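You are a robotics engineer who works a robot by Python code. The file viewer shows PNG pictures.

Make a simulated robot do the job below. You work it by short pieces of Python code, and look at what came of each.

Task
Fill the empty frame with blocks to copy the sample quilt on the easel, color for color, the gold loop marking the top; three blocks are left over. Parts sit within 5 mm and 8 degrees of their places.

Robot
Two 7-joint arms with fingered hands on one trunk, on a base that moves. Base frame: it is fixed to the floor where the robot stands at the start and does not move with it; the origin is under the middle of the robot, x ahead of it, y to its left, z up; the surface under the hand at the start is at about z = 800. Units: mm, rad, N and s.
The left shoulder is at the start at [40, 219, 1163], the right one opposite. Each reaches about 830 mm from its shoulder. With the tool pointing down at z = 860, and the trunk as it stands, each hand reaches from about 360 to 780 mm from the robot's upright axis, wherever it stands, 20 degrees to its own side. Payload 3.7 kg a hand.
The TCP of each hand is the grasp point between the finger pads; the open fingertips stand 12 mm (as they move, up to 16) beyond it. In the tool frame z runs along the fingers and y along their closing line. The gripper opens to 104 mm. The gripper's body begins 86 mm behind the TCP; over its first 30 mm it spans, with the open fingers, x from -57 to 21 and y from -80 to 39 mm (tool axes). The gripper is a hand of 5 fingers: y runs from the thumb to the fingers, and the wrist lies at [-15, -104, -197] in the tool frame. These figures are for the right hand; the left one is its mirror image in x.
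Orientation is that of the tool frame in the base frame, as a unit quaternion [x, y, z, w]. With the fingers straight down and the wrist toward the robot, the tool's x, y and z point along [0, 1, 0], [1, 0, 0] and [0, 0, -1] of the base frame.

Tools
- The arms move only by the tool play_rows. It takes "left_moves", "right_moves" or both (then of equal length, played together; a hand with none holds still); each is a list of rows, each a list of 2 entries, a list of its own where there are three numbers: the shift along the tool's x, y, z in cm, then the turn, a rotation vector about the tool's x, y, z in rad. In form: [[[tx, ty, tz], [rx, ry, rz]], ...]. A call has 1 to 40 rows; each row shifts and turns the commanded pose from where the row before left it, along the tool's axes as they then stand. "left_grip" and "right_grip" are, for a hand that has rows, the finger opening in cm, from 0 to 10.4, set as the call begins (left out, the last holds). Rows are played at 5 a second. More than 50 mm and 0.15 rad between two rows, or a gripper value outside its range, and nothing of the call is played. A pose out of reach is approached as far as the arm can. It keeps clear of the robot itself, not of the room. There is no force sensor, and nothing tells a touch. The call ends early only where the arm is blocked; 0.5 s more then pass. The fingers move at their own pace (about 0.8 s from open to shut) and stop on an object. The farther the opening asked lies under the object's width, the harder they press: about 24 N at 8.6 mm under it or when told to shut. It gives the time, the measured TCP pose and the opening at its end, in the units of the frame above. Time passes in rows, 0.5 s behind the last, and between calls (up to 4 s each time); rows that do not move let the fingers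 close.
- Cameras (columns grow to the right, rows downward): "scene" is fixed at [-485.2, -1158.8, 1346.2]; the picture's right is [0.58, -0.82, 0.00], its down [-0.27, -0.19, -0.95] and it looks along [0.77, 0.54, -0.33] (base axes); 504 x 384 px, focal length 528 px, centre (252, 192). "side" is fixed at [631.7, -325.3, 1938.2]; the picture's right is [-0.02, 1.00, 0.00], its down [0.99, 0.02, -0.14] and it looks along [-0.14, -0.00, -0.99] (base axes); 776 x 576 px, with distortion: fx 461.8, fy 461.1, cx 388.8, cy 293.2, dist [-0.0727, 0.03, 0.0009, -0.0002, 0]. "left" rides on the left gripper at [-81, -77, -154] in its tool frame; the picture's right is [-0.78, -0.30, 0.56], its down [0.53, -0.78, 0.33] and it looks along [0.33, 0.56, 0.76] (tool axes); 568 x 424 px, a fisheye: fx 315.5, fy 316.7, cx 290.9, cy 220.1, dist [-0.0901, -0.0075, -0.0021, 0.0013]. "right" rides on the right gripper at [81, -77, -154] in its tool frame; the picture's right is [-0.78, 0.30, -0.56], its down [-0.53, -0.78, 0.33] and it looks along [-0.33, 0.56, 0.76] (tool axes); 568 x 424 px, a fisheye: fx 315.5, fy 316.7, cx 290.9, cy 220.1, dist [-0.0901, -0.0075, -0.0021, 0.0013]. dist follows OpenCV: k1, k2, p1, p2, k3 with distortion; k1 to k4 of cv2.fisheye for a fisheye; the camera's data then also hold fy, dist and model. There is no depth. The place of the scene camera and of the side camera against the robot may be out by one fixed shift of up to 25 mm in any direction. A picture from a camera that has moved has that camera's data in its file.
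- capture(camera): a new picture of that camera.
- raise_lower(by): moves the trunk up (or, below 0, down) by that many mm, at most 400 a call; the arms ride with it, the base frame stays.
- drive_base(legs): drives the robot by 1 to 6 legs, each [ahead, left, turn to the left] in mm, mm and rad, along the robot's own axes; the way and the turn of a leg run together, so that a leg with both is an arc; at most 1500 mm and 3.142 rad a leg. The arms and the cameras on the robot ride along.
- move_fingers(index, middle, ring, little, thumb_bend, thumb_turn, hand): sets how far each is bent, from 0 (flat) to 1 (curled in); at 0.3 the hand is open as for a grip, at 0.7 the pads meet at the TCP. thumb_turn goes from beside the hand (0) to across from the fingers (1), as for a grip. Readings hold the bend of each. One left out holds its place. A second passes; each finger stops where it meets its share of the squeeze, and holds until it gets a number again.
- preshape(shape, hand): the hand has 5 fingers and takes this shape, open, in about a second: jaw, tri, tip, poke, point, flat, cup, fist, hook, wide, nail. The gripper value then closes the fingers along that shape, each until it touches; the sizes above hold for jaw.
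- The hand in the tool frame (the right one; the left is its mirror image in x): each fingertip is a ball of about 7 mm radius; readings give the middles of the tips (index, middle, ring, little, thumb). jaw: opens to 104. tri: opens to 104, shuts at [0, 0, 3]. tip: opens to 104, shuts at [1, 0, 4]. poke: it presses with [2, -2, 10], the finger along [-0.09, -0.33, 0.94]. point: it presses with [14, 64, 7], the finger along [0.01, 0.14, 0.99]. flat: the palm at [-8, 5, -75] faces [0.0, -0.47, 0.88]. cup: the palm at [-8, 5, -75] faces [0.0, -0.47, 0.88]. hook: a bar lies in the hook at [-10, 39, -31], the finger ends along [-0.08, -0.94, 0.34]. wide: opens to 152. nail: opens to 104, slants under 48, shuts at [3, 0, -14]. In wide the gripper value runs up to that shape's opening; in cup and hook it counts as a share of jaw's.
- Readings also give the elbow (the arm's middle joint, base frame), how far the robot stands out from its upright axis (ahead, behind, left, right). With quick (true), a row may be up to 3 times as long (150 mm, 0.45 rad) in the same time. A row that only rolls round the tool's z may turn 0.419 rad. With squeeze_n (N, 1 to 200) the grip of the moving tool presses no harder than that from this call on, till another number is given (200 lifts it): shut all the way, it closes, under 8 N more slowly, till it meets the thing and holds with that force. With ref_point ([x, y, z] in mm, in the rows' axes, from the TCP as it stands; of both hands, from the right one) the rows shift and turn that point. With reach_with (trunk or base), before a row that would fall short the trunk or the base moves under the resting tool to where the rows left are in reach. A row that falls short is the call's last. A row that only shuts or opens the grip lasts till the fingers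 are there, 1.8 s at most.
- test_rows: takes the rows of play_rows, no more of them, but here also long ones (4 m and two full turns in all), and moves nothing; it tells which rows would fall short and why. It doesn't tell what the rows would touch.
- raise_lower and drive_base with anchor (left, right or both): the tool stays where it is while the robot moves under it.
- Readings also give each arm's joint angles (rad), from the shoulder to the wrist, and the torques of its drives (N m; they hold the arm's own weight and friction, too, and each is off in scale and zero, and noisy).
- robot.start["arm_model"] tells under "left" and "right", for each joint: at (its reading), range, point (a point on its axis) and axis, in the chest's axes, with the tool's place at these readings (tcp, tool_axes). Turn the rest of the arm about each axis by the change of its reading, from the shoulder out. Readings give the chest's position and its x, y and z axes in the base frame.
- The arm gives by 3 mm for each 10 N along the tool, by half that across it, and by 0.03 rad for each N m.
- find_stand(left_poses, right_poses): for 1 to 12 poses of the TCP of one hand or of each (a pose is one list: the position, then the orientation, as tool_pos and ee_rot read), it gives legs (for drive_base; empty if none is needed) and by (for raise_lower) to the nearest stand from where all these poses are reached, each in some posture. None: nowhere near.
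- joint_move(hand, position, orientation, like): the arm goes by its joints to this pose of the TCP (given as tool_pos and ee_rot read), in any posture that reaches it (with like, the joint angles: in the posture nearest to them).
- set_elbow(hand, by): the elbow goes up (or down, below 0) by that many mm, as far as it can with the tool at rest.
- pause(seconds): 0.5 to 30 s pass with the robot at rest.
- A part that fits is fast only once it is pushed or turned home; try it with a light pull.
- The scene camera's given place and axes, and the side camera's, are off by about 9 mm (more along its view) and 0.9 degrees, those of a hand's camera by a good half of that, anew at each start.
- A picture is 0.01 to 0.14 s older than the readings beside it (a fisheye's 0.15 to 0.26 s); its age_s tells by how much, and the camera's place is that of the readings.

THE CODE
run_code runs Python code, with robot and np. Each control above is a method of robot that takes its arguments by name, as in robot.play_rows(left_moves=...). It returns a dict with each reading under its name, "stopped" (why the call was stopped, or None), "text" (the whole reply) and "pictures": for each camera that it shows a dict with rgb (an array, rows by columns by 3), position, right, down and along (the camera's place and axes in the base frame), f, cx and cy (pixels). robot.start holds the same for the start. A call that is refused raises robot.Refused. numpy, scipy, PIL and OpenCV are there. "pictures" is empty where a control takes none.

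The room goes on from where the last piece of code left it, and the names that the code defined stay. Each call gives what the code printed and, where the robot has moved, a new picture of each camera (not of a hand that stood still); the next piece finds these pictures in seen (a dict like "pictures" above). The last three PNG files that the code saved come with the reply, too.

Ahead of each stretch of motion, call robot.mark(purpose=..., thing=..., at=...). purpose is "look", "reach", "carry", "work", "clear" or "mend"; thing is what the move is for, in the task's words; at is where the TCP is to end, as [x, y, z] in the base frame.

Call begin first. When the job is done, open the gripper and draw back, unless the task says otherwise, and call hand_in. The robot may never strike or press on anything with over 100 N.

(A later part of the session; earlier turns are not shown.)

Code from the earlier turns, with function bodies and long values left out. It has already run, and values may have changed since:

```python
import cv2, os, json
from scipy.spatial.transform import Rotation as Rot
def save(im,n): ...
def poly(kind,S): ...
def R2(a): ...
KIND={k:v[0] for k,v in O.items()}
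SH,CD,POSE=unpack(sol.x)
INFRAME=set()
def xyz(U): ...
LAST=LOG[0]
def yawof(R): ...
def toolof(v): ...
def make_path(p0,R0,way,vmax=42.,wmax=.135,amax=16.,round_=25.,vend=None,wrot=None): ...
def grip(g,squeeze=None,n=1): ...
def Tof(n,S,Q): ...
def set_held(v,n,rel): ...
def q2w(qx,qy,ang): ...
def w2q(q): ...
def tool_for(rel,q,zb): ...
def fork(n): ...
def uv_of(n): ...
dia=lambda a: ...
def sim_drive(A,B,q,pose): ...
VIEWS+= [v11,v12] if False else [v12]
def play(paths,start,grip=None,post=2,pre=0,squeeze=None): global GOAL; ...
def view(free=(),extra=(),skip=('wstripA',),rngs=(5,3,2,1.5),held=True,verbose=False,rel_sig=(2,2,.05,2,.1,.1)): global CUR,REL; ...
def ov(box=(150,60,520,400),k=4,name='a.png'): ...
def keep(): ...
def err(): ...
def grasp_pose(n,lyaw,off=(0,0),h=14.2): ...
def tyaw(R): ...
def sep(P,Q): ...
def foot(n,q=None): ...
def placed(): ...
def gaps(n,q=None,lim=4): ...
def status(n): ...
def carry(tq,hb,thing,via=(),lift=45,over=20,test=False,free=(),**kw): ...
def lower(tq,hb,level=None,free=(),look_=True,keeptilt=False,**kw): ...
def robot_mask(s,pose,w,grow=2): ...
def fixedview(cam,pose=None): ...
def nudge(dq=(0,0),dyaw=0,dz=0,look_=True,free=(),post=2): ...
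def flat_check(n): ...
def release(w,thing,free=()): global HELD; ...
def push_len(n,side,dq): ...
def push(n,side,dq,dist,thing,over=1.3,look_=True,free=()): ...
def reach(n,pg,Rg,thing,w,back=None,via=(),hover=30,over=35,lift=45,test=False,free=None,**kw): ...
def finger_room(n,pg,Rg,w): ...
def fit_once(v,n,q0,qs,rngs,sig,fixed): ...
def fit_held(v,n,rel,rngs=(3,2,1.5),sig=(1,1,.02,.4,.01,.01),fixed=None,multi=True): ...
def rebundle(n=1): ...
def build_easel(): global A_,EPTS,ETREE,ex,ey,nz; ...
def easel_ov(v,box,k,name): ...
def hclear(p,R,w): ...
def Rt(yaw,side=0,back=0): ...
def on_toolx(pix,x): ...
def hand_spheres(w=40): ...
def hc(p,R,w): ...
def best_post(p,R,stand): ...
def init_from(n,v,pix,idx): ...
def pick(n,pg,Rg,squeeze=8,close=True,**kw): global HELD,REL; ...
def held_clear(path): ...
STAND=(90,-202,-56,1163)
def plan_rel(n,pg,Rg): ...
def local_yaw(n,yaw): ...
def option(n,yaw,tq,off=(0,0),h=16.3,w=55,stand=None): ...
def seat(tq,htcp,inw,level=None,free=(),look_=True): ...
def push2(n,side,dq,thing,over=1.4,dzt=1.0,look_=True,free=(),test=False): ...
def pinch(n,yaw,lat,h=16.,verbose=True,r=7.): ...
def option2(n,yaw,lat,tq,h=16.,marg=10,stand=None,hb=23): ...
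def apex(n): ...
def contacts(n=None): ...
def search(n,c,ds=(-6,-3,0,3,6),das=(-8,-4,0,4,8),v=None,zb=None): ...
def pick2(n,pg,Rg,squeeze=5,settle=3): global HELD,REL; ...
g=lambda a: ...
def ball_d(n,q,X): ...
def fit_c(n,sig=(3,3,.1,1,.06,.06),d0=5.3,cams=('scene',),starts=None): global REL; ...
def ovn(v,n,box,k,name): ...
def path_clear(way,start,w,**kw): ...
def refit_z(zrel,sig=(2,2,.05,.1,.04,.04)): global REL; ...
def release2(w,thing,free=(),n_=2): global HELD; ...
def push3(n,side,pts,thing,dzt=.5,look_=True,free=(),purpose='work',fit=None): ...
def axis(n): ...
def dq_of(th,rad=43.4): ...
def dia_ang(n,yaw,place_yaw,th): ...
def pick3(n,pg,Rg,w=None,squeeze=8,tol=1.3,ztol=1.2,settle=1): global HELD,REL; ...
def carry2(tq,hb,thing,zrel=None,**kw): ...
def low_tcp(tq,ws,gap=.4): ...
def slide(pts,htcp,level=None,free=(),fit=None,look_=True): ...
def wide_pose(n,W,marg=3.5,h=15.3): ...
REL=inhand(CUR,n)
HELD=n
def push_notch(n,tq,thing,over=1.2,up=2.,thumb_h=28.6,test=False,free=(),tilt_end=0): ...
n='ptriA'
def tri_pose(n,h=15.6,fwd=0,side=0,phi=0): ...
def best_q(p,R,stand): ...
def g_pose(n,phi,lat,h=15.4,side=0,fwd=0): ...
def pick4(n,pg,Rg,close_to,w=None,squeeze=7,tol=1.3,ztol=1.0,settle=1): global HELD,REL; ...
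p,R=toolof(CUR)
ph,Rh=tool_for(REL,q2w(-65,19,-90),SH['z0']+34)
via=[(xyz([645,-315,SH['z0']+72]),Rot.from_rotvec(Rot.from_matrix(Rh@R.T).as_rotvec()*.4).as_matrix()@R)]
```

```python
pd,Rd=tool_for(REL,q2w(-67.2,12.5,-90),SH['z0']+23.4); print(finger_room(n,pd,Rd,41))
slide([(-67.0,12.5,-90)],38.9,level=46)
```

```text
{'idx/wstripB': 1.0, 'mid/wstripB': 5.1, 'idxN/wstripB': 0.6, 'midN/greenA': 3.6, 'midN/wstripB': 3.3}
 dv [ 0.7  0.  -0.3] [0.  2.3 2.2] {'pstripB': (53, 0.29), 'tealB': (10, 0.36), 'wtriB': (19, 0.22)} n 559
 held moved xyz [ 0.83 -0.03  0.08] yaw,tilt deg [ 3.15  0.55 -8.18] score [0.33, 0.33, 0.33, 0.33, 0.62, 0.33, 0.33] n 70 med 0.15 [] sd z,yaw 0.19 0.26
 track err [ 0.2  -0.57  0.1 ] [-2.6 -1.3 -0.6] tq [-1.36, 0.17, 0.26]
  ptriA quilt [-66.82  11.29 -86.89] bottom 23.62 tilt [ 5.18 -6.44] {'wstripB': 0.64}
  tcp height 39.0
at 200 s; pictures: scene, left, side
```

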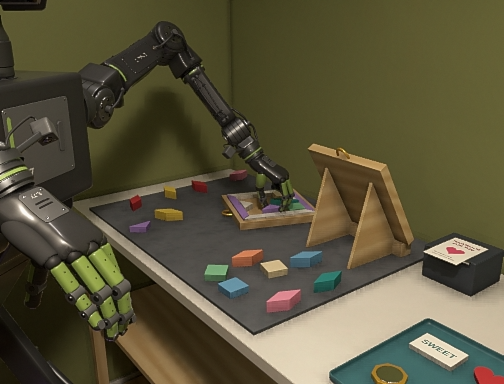

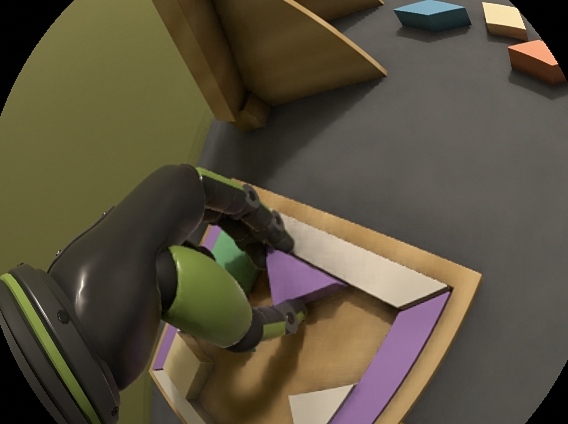

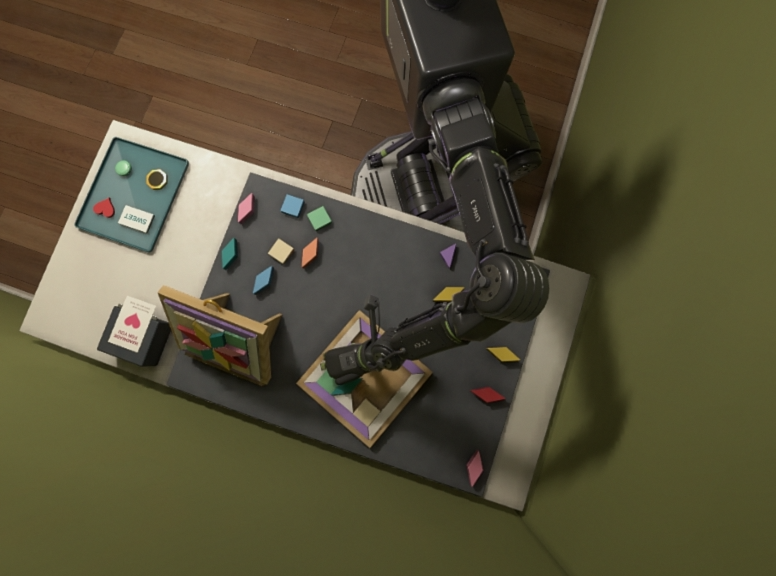

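```python
save(np.hstack([cv2.resize(g(a[230:330,250:360]),None,fx=7,fy=7,interpolation=cv2.INTER_CUBIC) for a in(VIEWS[-1]['rgb'],CUR['rgb'])]),'b.png')
```

```text
at 200 s; pictures: b.png
```

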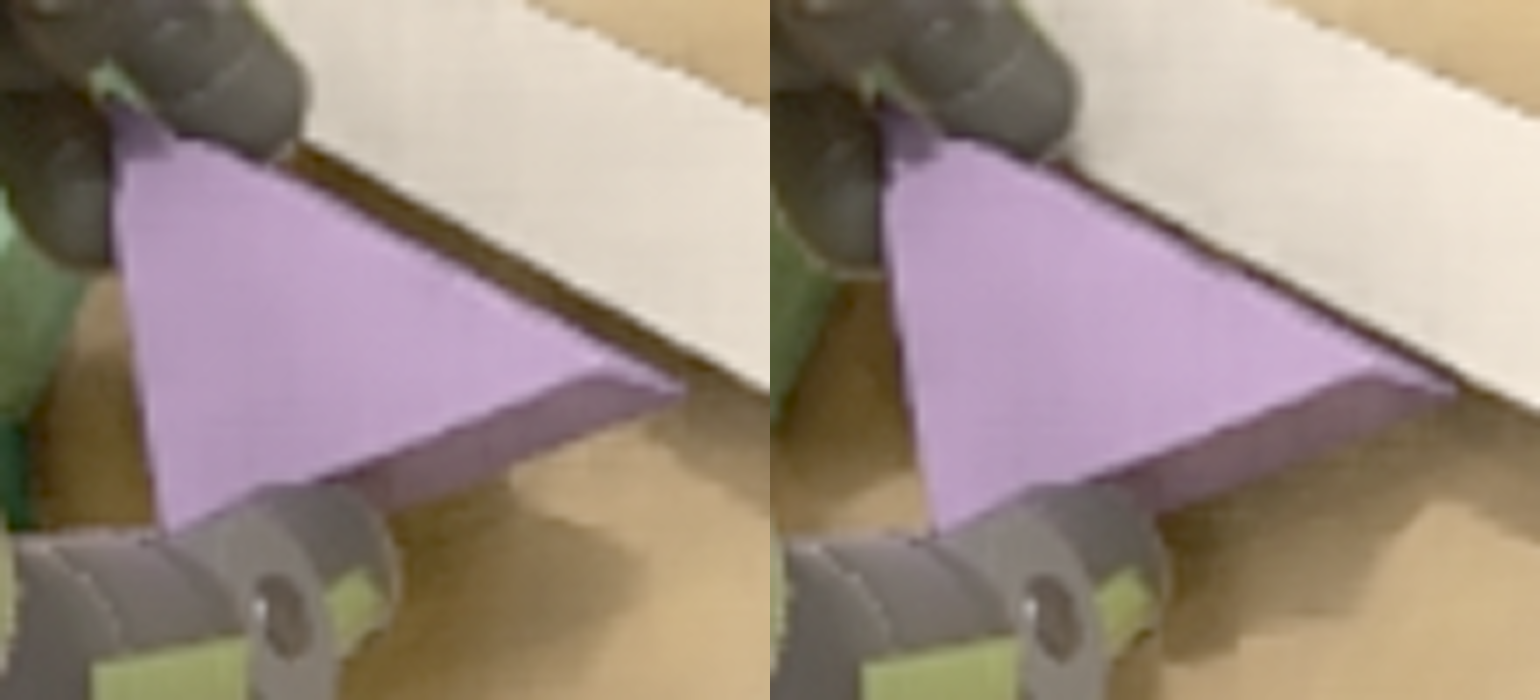

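```python
POSE[n]=np.r_[q2w(-67.2,12.3,-90),SH['z0']+23.6,0,0]
def release3(w,thing,free=(),n_=1,ds=(-3,0,3),das=(-5,0,5)):
    global HELD
    n=HELD; robot.mark(purpose='clear',thing=thing,at=[*toolof(CUR)[0].round()])
    grip(w,n=n_); HELD=None; POSE[n]=POSE[n][:3].copy(); INFRAME.add(n)
    view(skip=(n,)); search(n,POSE[n],ds=ds,das=das,zb=SH['z0']+SH['ff']); view(free=[n]+list(free),rngs=(2,1.5)); status(n)
release3(4.1,'purple triangle',n_=2)
ov((200,170,440,400),5)
```

```text
dv [ 1.  -0.4 -0.2] [-0.3  2.5  2.3] {'pstripB': (53, 0.28), 'tealB': (5, 0.25)} n 554
 search 0.67 [0.61, 0.66, 0.66, 0.66, 0.67]
   ptriA moved [0.   0.04] 0.12
 dv [ 1.  -0.4 -0.2] [-0.3  2.5  2.2] {'ptriA': (100, 0.1), 'pstripB': (53, 0.29), 'tealB': (5, 0.3)} n 655
  ptriA quilt [-66.65  13.59 -93.87] bottom 15.17 tilt None {'wstripB': 0.4}
at 202 s; pictures: scene, left, side, a.png
```

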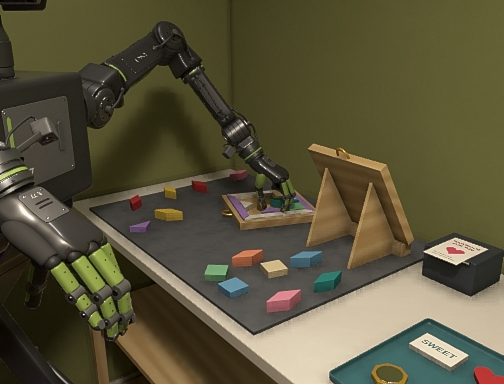

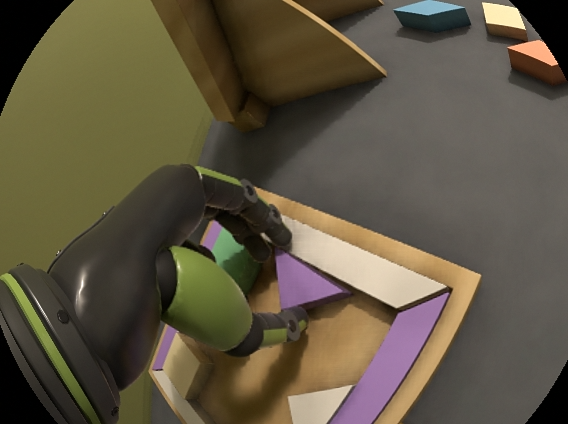

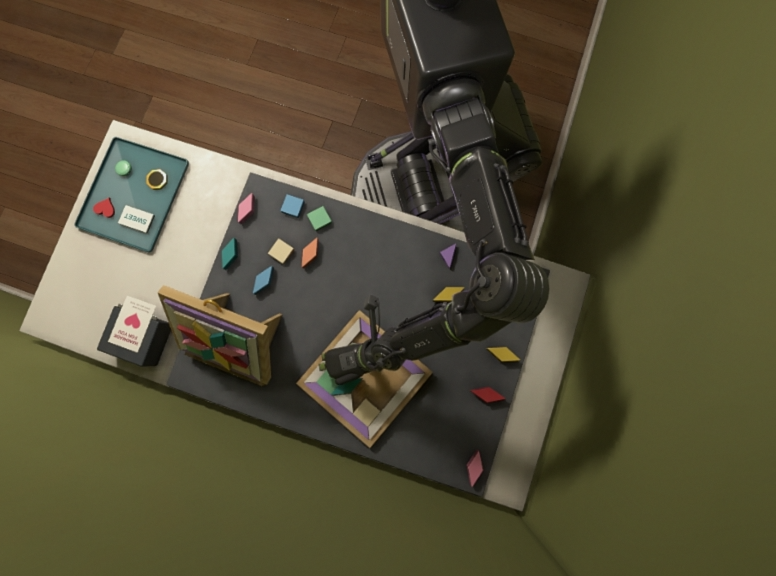

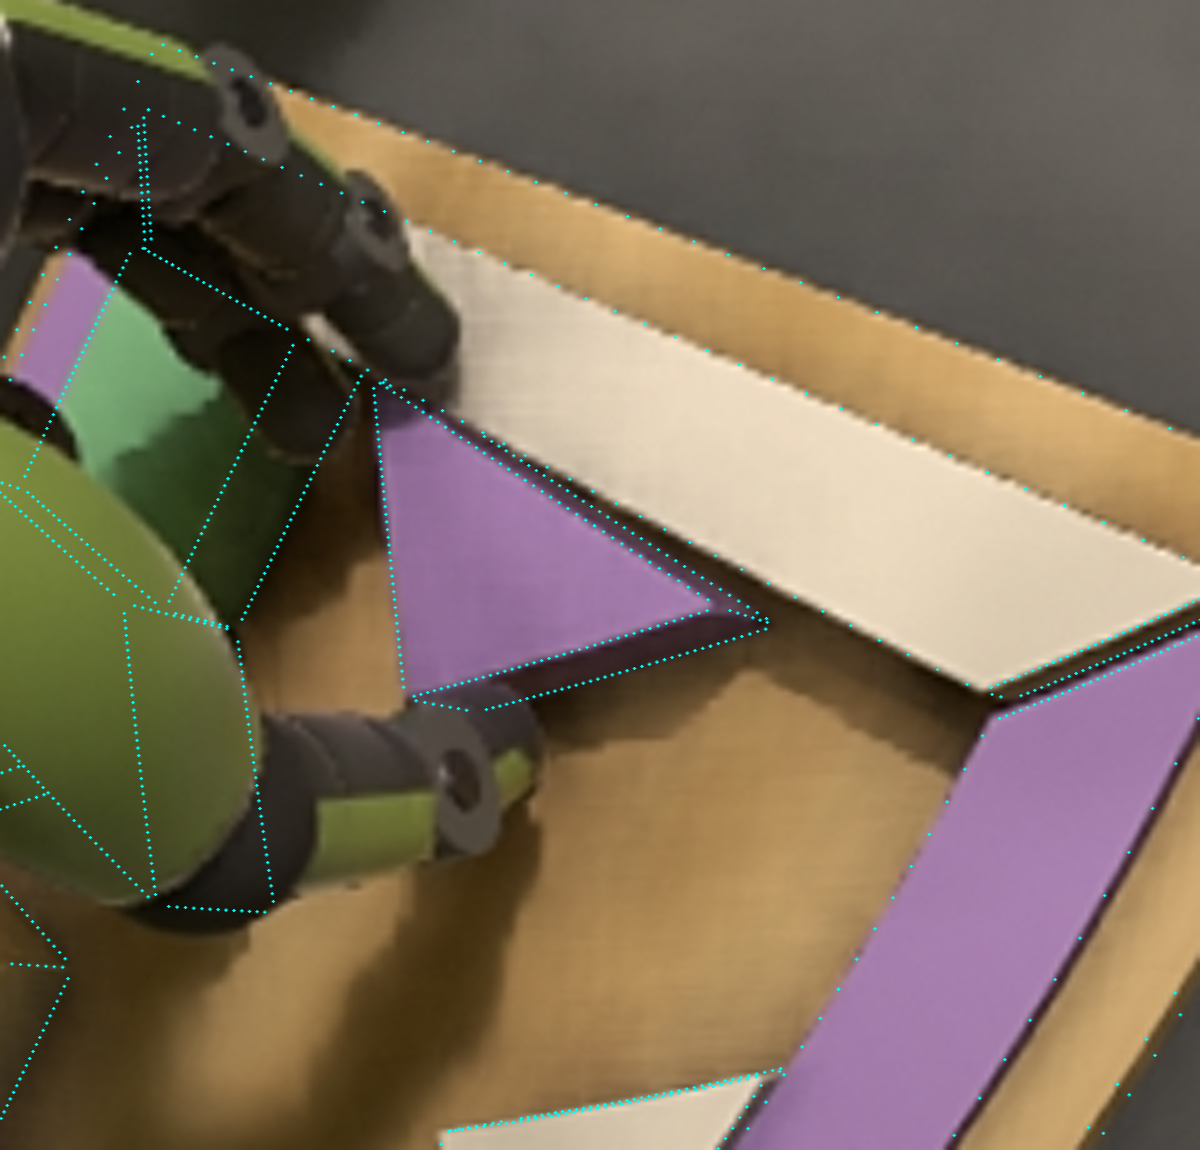

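```python
def push3(n,side,pts,thing,dzt=.5,up=0,look_=True,free=(),purpose='work',fit=None,test=False):
    """move the fingertip on that side through pts (quilt xy of the ball's middle), dipped beside block n; the other side rises by up"""
    p,R=toolof(CUR); w=LAST['left_width']; th=np.array([0,-w/2-7.3,3.]); fi=np.array([0,w/2+7,3.8]); a,b=(th,fi) if side=='thumb' else (fi,th)
    top=Tof(n,SH,POSE)[1][2]+poly(KIND[n],SH)[1]; drop=max(0,(R@a+p)[2]-top-dzt); ang=(drop+up)/(a[1]-b[1])
    R1=R@Rot.from_rotvec([ang,0,0]).as_matrix(); p1=p+R@b-R1@b+[0,0,up]; X=R1@a+p1
    W=[p1+np.r_[q2w(x,y,0)[:2]-X[:2],0] for x,y in pts]
    print(' ball now',w2q(np.r_[(R@a+p)[:2],0])[:2].round(1),'drop',round(drop,1),'deg',round(np.degrees(ang),1),[finger_room(n,A,R1,w) for A in W])
    if test: return
    path=make_path(p,R,[(W[0],R1)],amax=9)
    for A,B in zip(W,W[1:]): path+=make_path(A,R1,[(B,R1)],amax=3,vmax=8)
    robot.mark(purpose=purpose,thing=thing,at=[*W[-1].round()]); fork(n)
    play(path,(p,R),post=2)
    if look_:
        view(skip=(n,)+tuple(free)); search(n,POSE[n] if fit is None else q2w(*fit),ds=(-2,0,2),das=(-2,2),zb=SH['z0']+SH['ff']); view(free=[n]+list(free),rngs=(2,1.5)); err(); status(n)
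push3(n,'thumb',[(-55.3,38.4),(-61.6,23.2)],'purple triangle',up=4.5,test=True)
```

```text
ball now [-47.   27.6] drop 3.9 deg -9.0 [{'idx/wstripB': 5.6, 'idxN/wstripB': 5.9}, {'idx/wstripB': 5.6, 'idxN/wstripB': 6.0}]
at 202 s; pictures: none, as the robot has not moved
```

```python
push3(n,'thumb',[(-55.3,38.4),(-61.6,23.2)],'purple triangle',up=1.5,fit=(-69,0,-90))
ov((160,130,500,424),4)
```

```text
ball now [-47.   27.6] drop 3.9 deg -5.8 [{'idx/wstripB': 2.6, 'mid/wstripB': 3.3, 'idxN/wstripB': 2.6, 'midN/wstripB': 3.5}, {'idx/wstripB': 2.6, 'mid/greenA': 5.9, 'mid/wstripB': 3.3, 'idxN/wstripB': 2.8, 'midN/wstripB': 3.5}]
 dv [ 0.9  0.7 -0.1] [0.6 1.4 0.6] {'pstripB': (27, 0.26), 'wtriA': (18, 0.22), 'wtriB': (5, 0.41)} n 556
 search 0.77 [0.75, 0.76, 0.77, 0.77, 0.77]
   ptriA moved [-0.01 -0.  ] 0.04
 dv [ 0.9  0.7 -0.1] [0.5 1.5 0.6] {'greenA': (11, 0.21), 'ptriA': (47, 0.14), 'pstripB': (27, 0.25), 'wtriA': (18, 0.33), 'wtriB': (5, 0.4)} n 582
 track err [ 0.69  0.97 -0.03] [3.7 0.4 5.1] tq [-0.09, 0.13, 0.43]
  ptriA quilt [-68.88   1.38 -90.33] bottom 15.17 tilt None {'wstripB': 0.1}
at 204 s; pictures: scene, left, side, a.png
```

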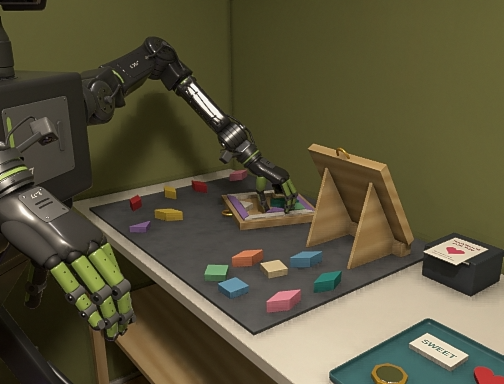

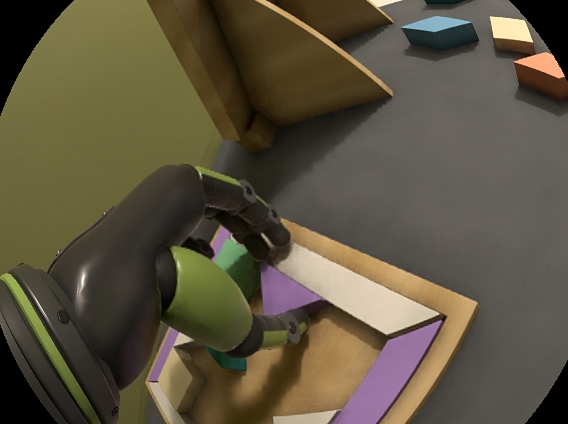

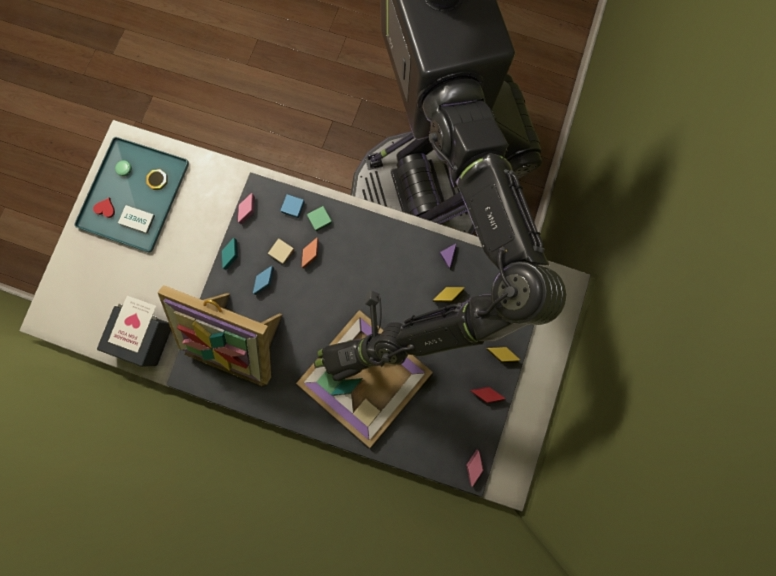

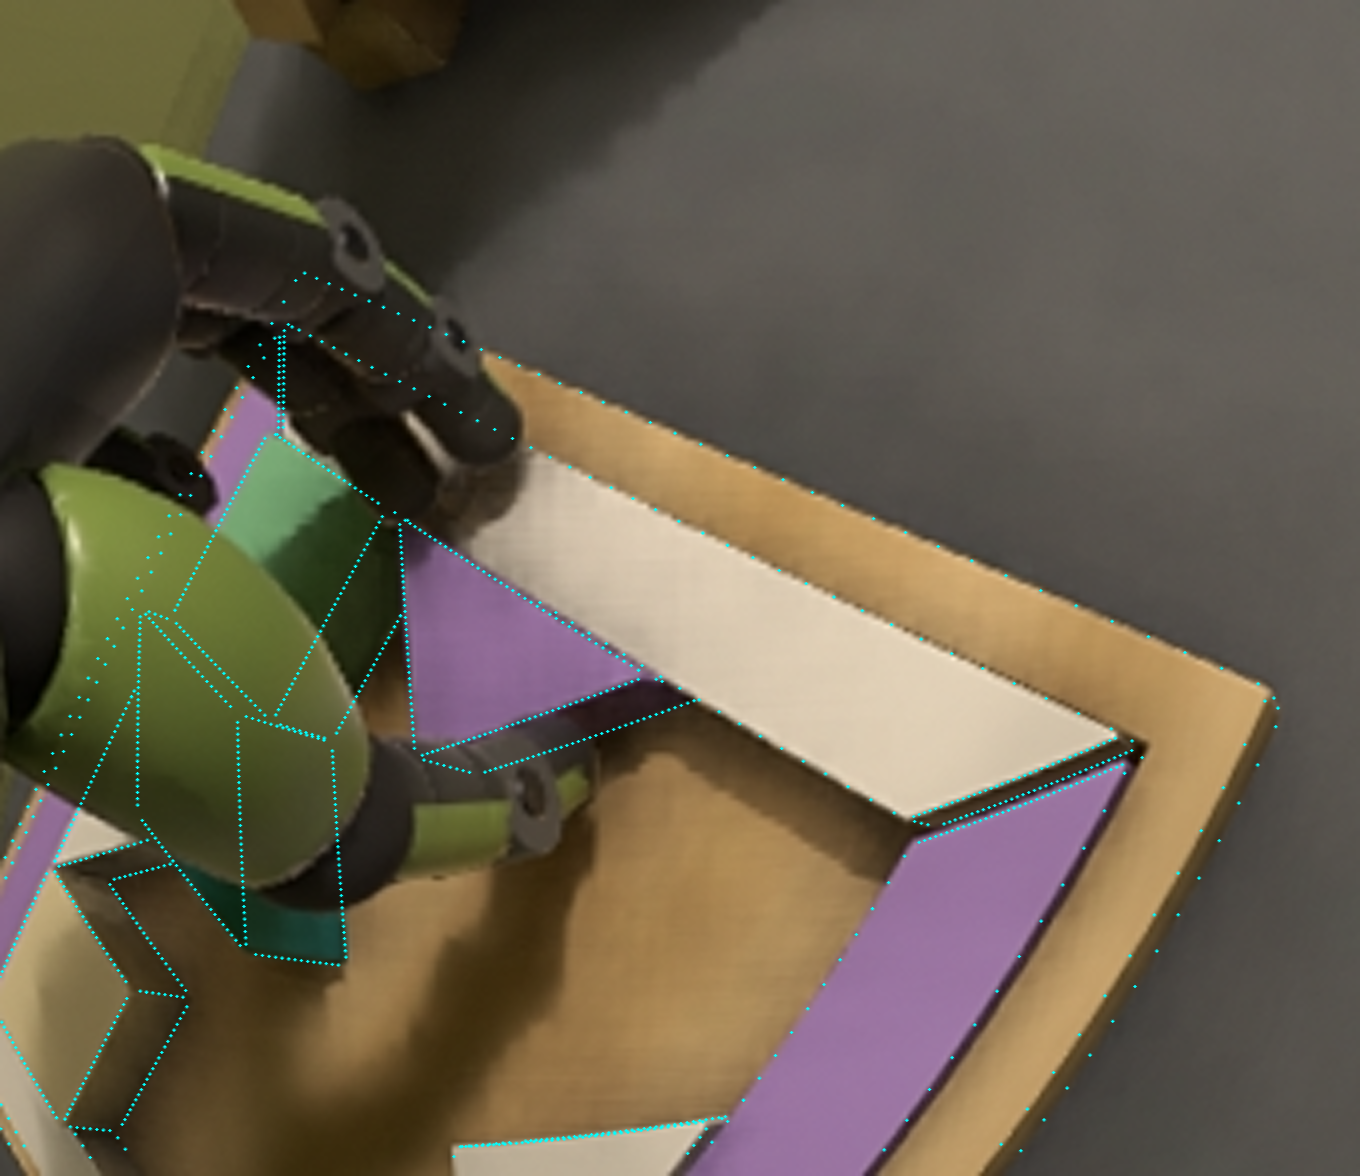

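```python
keep()
def d_pose(n,chi,yaw_near,h=24.2,side=0,lat=2.6):
    yaw=axis(n)+chi; yaw+=180*round((yaw_near-yaw)/180)
    pg,Rg,w=pinch(n,yaw,-lat*np.sign(chi),h=h); R1=Rg@Rot.from_rotvec([0,np.radians(side),0]).as_matrix()
    return pg+Rg@[0,0,3.5]-R1@[0,0,3.5],R1
n='pinkB'; print(uv_of(n),axis(n))
for side in(0,-3):
    pg,Rg=d_pose(n,67.5,74,side=side,h=24); print(best_q(pg,Rg,STAND),hclear(pg,Rg,42),finger_room(n,pg,Rg,42))
p,R=toolof(CUR); print(path_clear([(p+[0,0,40],R),(pg+[0,0,50],Rg),(pg+[0,0,25],Rg)],(p,R),42,round_=30))
reach(n,pg,Rg,'pink diamond',None,back=(1.5,2),hover=25,over=25,lift=40,test=True)
```

```text
[886.215 160.541] 7.426479456261852
   pinkB yaw 74.9 lat -2.6 w 31.7 [('idx', 'y22.9 e0 ends 27/18 ang 0'), ('mid', 'y22.9 e0 ends 44/0 ang 0'), ('th', 'y-22.9 e2 ends 41/4 ang -0')]
(0.58, [-0.02, 1.42, -0.25, 0.62, 1.02, -1.21, 1.55], {'far': 4, 'left': 98, 'easel': 354, 'table': 167}) easel 365(0) far 4(18) mat 27(15) {}
   pinkB yaw 74.9 lat -2.6 w 31.7 [('idx', 'y22.9 e0 ends 27/18 ang 0'), ('mid', 'y22.9 e0 ends 44/0 ang 0'), ('th', 'y-22.9 e2 ends 41/4 ang -0')]
(0.67, [0.37, 0.95, 1.04, 0.72, -0.46, -1.34, 1.06], {'far': 12, 'left': 98, 'easel': 305, 'table': 106}) easel 366(0) far 12(18) mat 28(15) {}
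(92, 12, 21)
 to [888. 159. 834.] 74.9
23 rows every row is in reach (np.True_, 0.58, {'far': 12, 'left': 98, 'easel': 94, 'table': 197}, array([ 0.83,  1.6 , -1.43,  0.76,  1.33, -1.09,  1.68]))
at 204 s; pictures: scene, side
```

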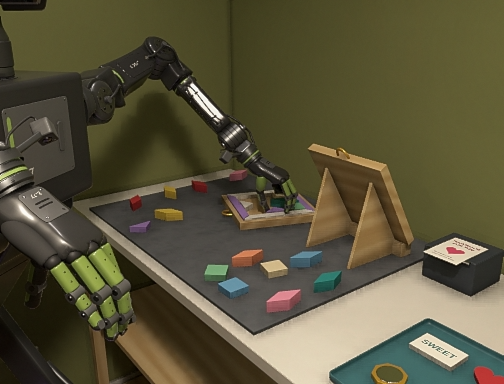

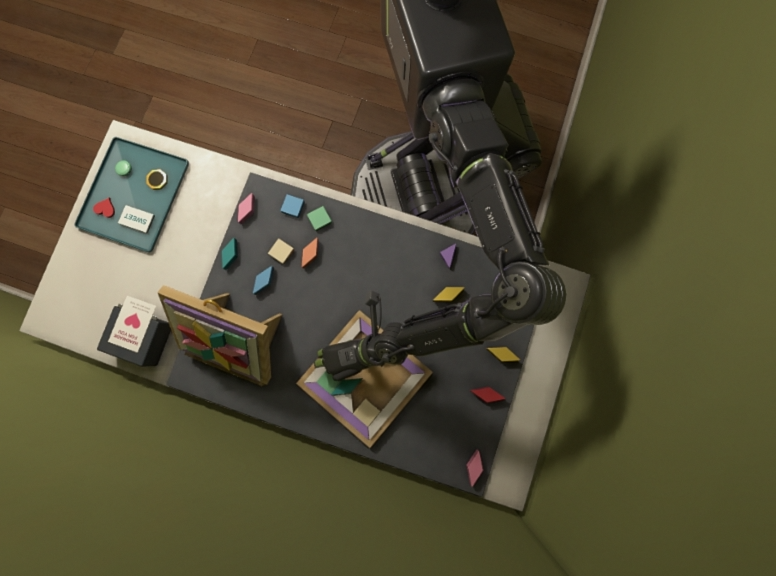

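```python
pg,Rg=d_pose(n,67.5,74,side=-4.5,h=23.9)
reach(n,pg,Rg,'pink diamond',None,back=(1.5,2),hover=25,over=25,lift=40)
print(hclear(*toolof(CUR),42))
ov((130,60,568,424),3)
```

```text
pinkB yaw 74.9 lat -2.6 w 31.7 [('idx', 'y22.9 e0 ends 27/18 ang 0'), ('mid', 'y22.9 e0 ends 44/0 ang 0'), ('th', 'y-22.9 e2 ends 41/4 ang -0')]
 to [888. 159. 834.] 74.9
t 209.6 stopped None | tcp [ 896.8 -116.6  856.2] uvz [890.4 158.5 856.2] yaw 74.84 tilt [-4.31 -0.05] w 41.4
  q [ 0.82  1.6  -1.44  0.77  1.35 -1.06  1.7 ] elbow [ 562.   60. 1159.] base [  90. -202.] -56.0 chest z 1163.4 {'far': 13, 'left': 97, 'easel': 366, 'table': 195}
  tips [[-8.8, 27.6, 4.3], [10.0, 27.3, 2.7], [24.9, -7.4, -55.2], [36.6, -8.0, -62.8], [-0.3, -28.6, 2.7]] [0.54, 0.55, 0.95, 0.96, 0.54, 1.0]
   pinkB moved [0.2  0.31] -1.06
 dv [ 0.2  0.3 -0.9] [-2.1  0.9 -0.8] {'pinkB': (95, 0.1)} n 158
 track err [ 1.72 -1.45 -1.64] [ 6.3  5.  -4.7] tq [-2.84, -0.6, -0.17]
easel 367(0) far 14(18) mat 51(15)
at 210 s; pictures: scene, left, side, a.png
```

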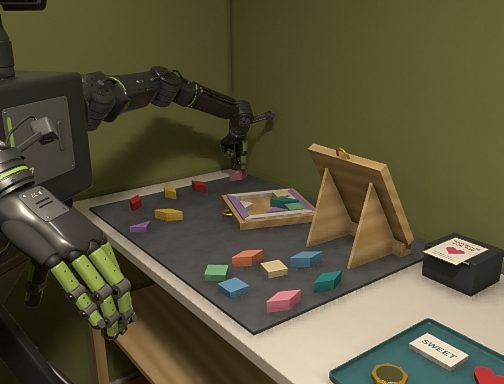

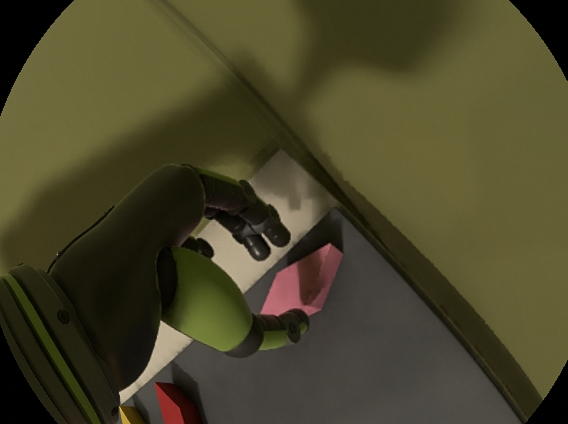

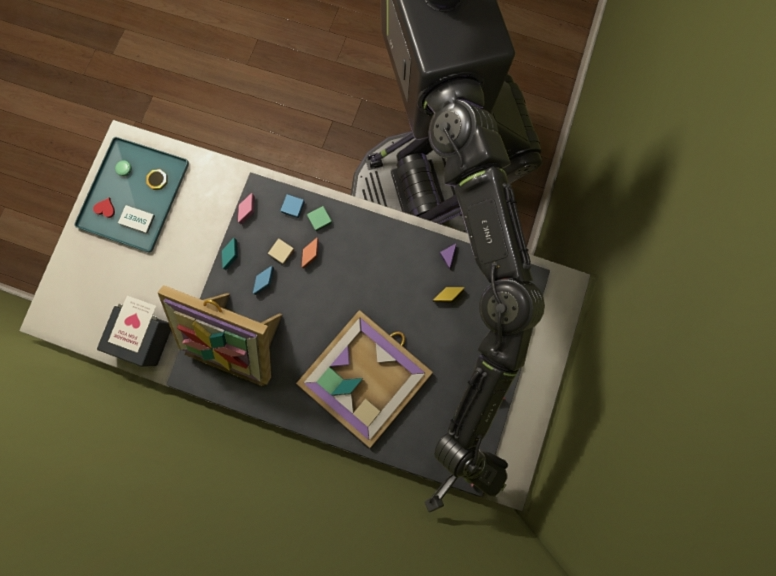

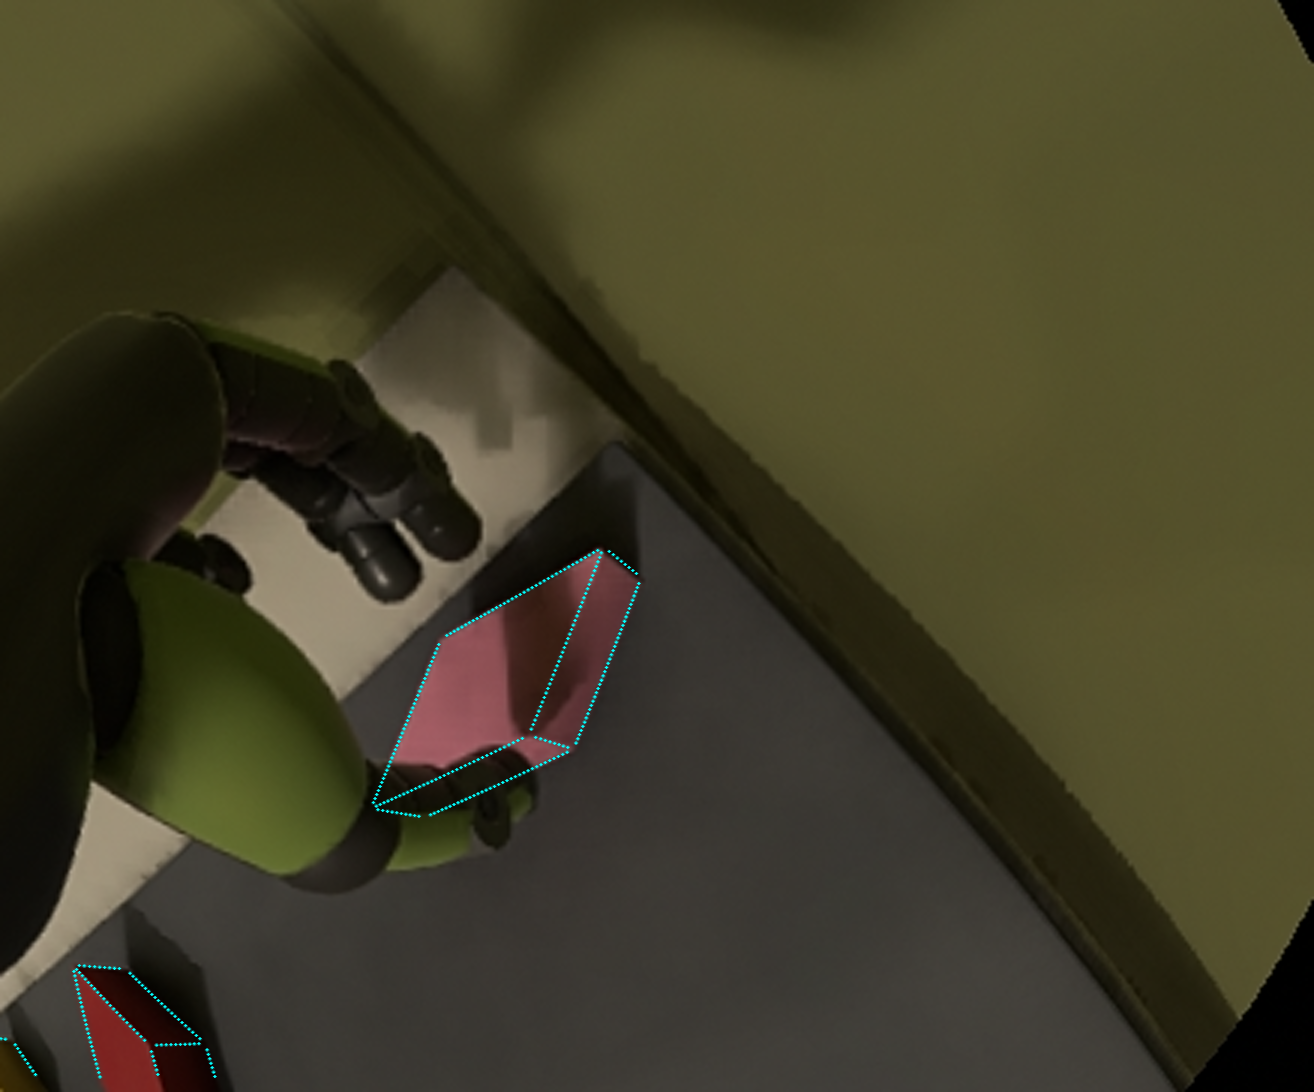

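```python
pg,Rg=d_pose(n,67.5,74,side=-4.5,h=23.7)
pick4(n,pg,Rg,0,squeeze=8)
ov((200,170,400,380),5)
```

```text
pinkB yaw 73.9 lat -2.6 w 31.7 [('idx', 'y22.9 e0 ends 27/18 ang 0'), ('mid', 'y22.9 e0 ends 44/0 ang 0'), ('th', 'y-22.9 e2 ends 41/4 ang -0')]
   pinkB moved [-0.47  0.38] -0.12
 dv [-0.4 -0.2 -0.4] [-2.6  0.8 -0.4] {'pinkB': (99, 0.11)} n 154
 track err [-0.37 -0.   -0.2 ] [-0.9 -0.   4.5] tq [-2.5, -0.54, -0.11]
 off in tool axes [ 0.32 -0.2   0.18]
 dv [-0.6 -0.4 -0.8] [-2.3  1.2 -0.7] {} n 54
 search 0.61 [0.6, 0.6, 0.6, 0.61, 0.61]
   pinkB moved [-0.22  0.09] 0.03
 dv [-0.9 -0.4 -0.6] [-1.8  0.2 -0.6] {'pinkB': (76, 0.11)} n 130
 track err [-0.26  0.02  0.27] [-2.1  0.5  4.6] tq [-2.69, -0.56, 0.03]
 width 28.4 tips [[-9.4, 21.5, 4.5], [9.6, 21.2, 3.4], [-0.1, -21.2, 2.6]] [0.59, 0.59, 0.96, 0.97, 0.59, 1.0] rel [ 4.23 -2.2  23.7 ]
   ['idx e0 d8.1 ends 27/18 below top 3.3', 'mid e0 d7.5 ends 46/-1 below top 3.7', 'th e2 d3.0 ends 41/4 below top 2.1']
at 212 s; pictures: scene, left, side, a.png
```

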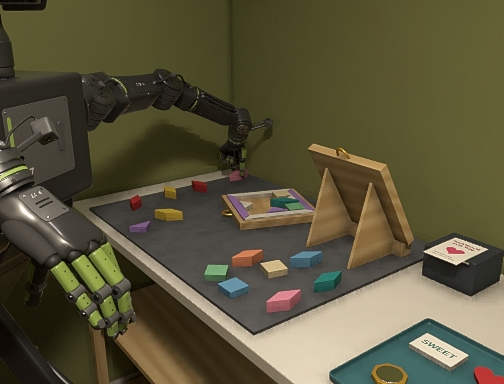

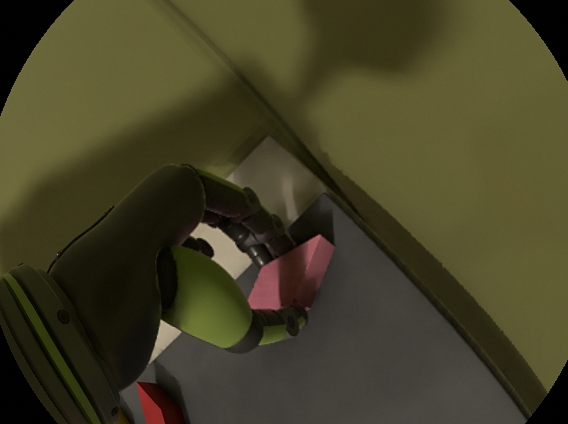

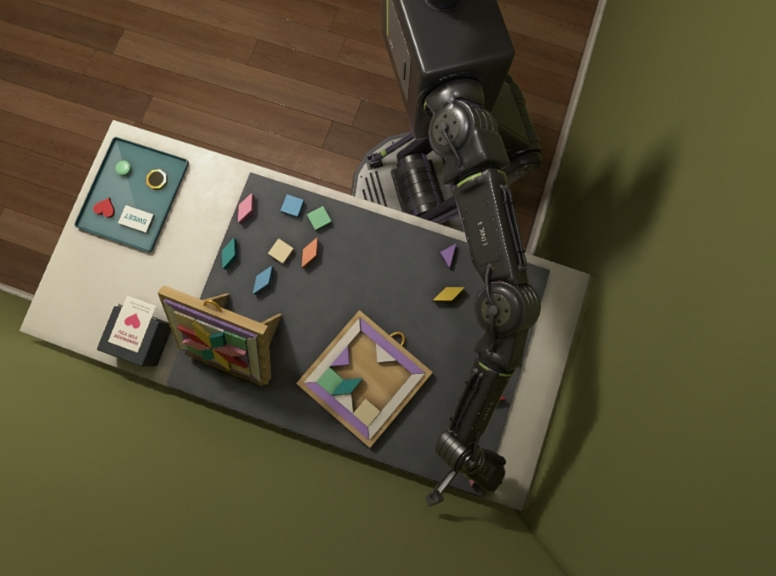

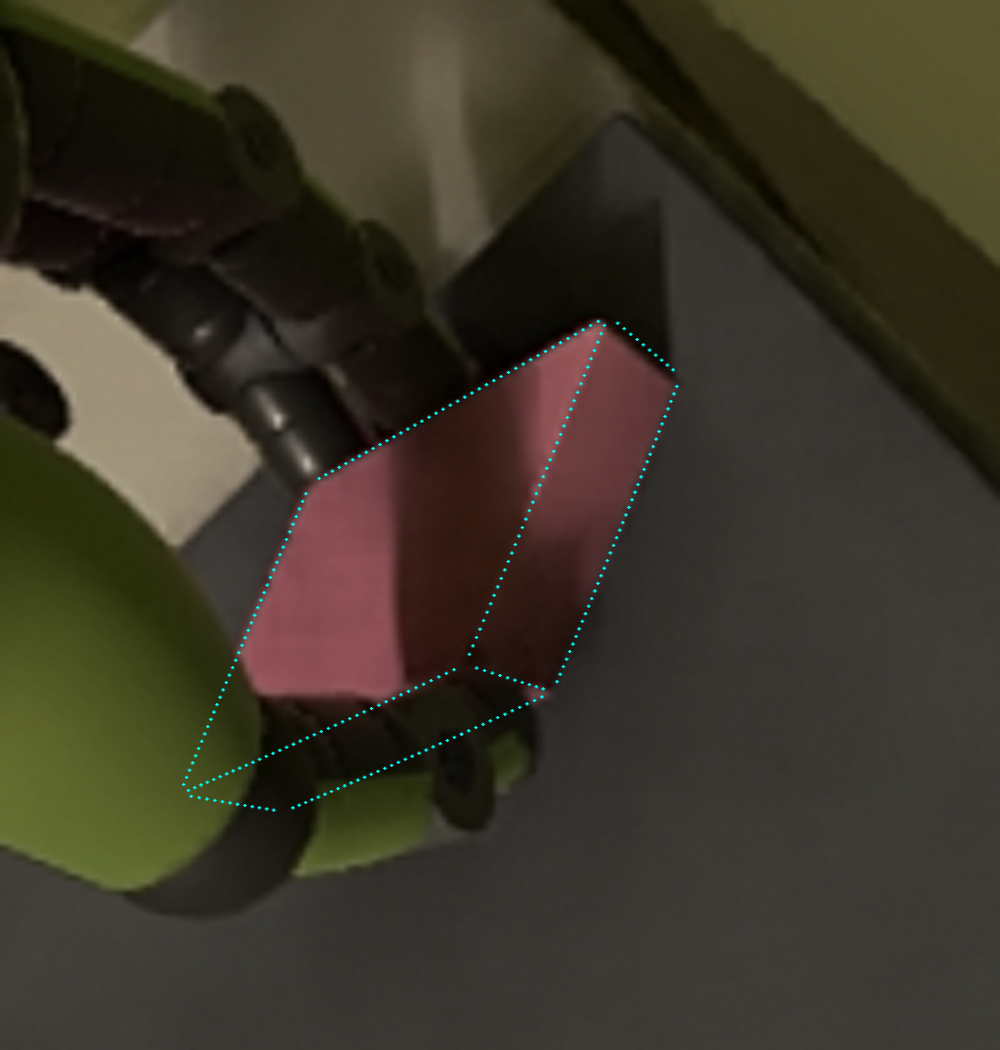

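```python
view(rel_sig=(3,3,.08,.25,.06,.06)); print(REL[1].round(2)); contacts(); status(n)
ANG=dia_ang(n,tyaw(toolof(CUR)[1]),-21.7,-157.5); print(ANG,dq_of(-157.5,44))
for q in[(-40.7,-16.9),(-38,-13.5),(-41,-16.3)]: print(q,gaps(n,q2w(*q,ANG),lim=8))
p,R=toolof(CUR); VIA=[(p+xyz([-45,-25,48])-xyz([0,0,0]),R)]
carry2(q2w(-36.5,-12,ANG),46,'pink diamond',via=VIA,lift=30,over=14,test=True)
ov((200,170,400,380),5)
```

```text
dv [-0.6 -0.4 -0.8] [-2.4  1.2 -0.6] {} n 53
 held moved xyz [-1.57 -0.08 -0.09] yaw,tilt deg [ 2.95 -0.79  5.14] score [0.62, 0.63, 0.62, 0.63, 0.6, 0.62, 0.63] n 81 med 0.11 [] sd z,yaw 0.24 0.52
[ 5.5  -3.13 23.69]
   ['idx e0 d8.4 ends 24/21 below top 3.2', 'mid e0 d8.7 ends 43/2 below top 3.6', 'th e2 d2.3 ends 42/3 below top 2.0']
  pinkB quilt [325.92   7.87 -59.95] bottom 0.02 tilt [-1.53  4.96] {'wR': -245.49}
-157.5 (np.float64(-40.650699430496616), np.float64(-16.838071024063954))
(-40.7, -16.9) {'greenA': 1.57, 'ptriA': 2.01, 'wstripB': 0.74, 'tealB': 1.12}
(-38, -13.5) {'greenA': 4.97, 'ptriA': 1.51, 'wstripB': 3.44, 'tealB': 1.62}
(-41, -16.3) {'greenA': 2.17, 'ptriA': 1.37, 'wstripB': 0.44, 'tealB': 1.76}
 to [ 769. -189.  880.] -23.3 clear (134, 18, 18)
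20 rows every row is in reach (np.True_, 0.6, {'far': 18, 'left': 97, 'easel': 132, 'table': 182}, array([ 0.72,  1.84, -1.26,  1.85,  0.96, -0.44,  1.17]))
at 212 s; pictures: scene, side, a.png
```

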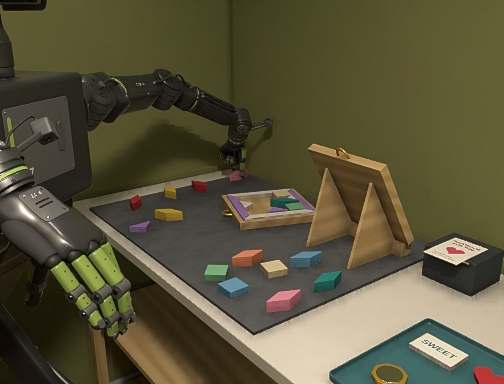

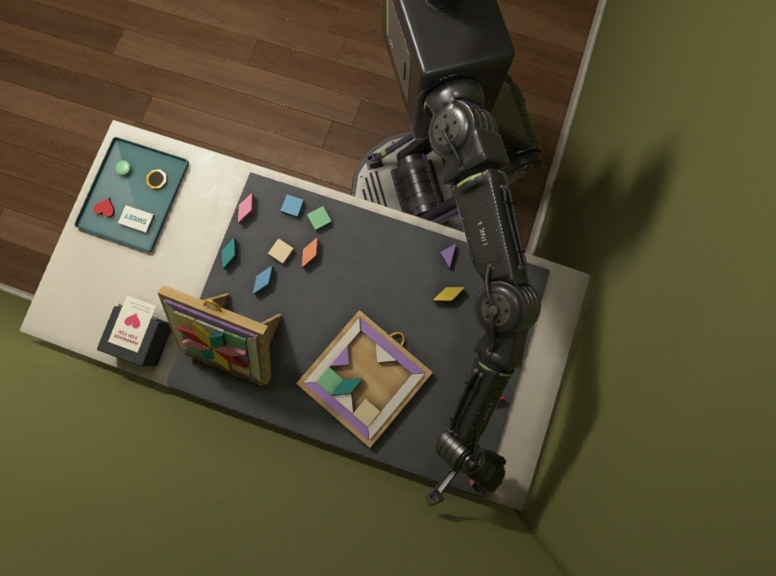

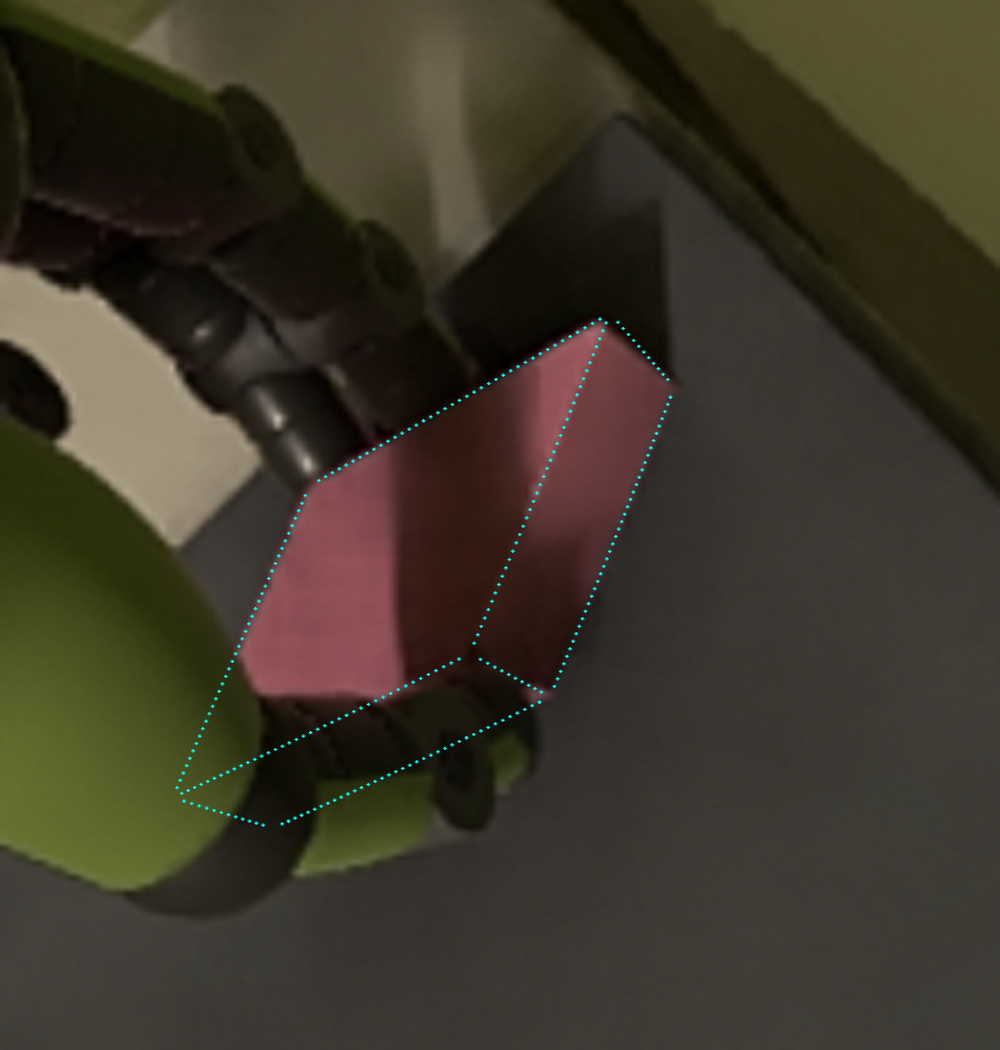

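```python
p,R=toolof(CUR); Ro=np.eye(3); Ro[:2,:2]=R2(yawof(R)-np.radians(67.5)); REL=(R.T@Ro,np.array([4.2,0,23.7])); set_held(CUR,n,REL); status(n); contacts()
carry2(q2w(-37.5,-12.5,ANG),46,'pink diamond',via=VIA,lift=30,over=14)
print(np.array(LAST['left_fingertips'])[[0,1,4]].tolist(),REL[1].round(2))
ov((160,100,500,424),4)
```

```text
pinkB quilt [329.17   6.9  -61.68] bottom 0.12 tilt [-0. -0.] {'wR': -247.64}
   ['idx e0 d5.7 ends 26/19 below top 3.3', 'mid e0 d5.4 ends 45/-0 below top 3.7', 'th e2 d5.3 ends 41/4 below top 2.1']
 to [ 768. -190.  880.] -21.7 clear (117, 18, 17)
t 217.3 stopped None | tcp [ 673.6 -408.8  881. ] uvz [ 765.4 -187.3  881. ] yaw -21.78 tilt [-4.86  0.1 ] w 27.8
  q [ 0.75  1.82 -1.22  1.86  1.02 -0.59  1.11] elbow [ 528.   95. 1211.] base [  90. -202.] -56.0 chest z 1164.8 {'far': 146, 'left': 155, 'easel': 122, 'table': 227}
  tips [[-8.3, 20.1, 3.8], [8.6, 19.7, 3.6], [25.8, -4.1, -66.4], [37.2, -5.1, -70.8], [-1.2, -22.7, 3.0]] [0.6, 0.6, 1.0, 1.0, 0.59, 1.0]
 dv [ 2.5 -0.3 -0.6] [-3.1  1.6 -1.3] {'greenA': (41, 0.25), 'blueD': (9, 0.29), 'ptriA': (40, 0.32), 'pstripB': (20, 0.24), 'wtriA': (6, 0.23), 'tealB': (8, 0.24)} n 398
 held moved xyz [-0.22  1.45  0.09] yaw,tilt deg [ 2.81  4.41 -0.71] score [0.69, 0.69, 0.69, 0.6, 0.63, 0.6, 0.69] n 77 med 0.12 [] sd z,yaw 0.23 0.58
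 track err [-3.61  0.86  1.  ] [-6.4 -3.4 -3.6] tq [-0.13, -0.14, 0.47]
  pinkB quilt [ -38.2    -8.24 -154.9 ] bottom 47.09 tilt [-0.1   4.15] {'ptriA': -2.36}
   ['idx e0 d4.6 ends 25/19 below top 2.6', 'mid e0 d5.1 ends 42/3 below top 3.8', 'th e2 d6.1 ends 42/3 below top 2.6']
[[-8.3, 20.1, 3.8], [8.6, 19.7, 3.6], [-1.2, -22.7, 3.0]] [ 5.17 -1.09 23.52]
at 217 s; pictures: scene, left, side, a.png
```

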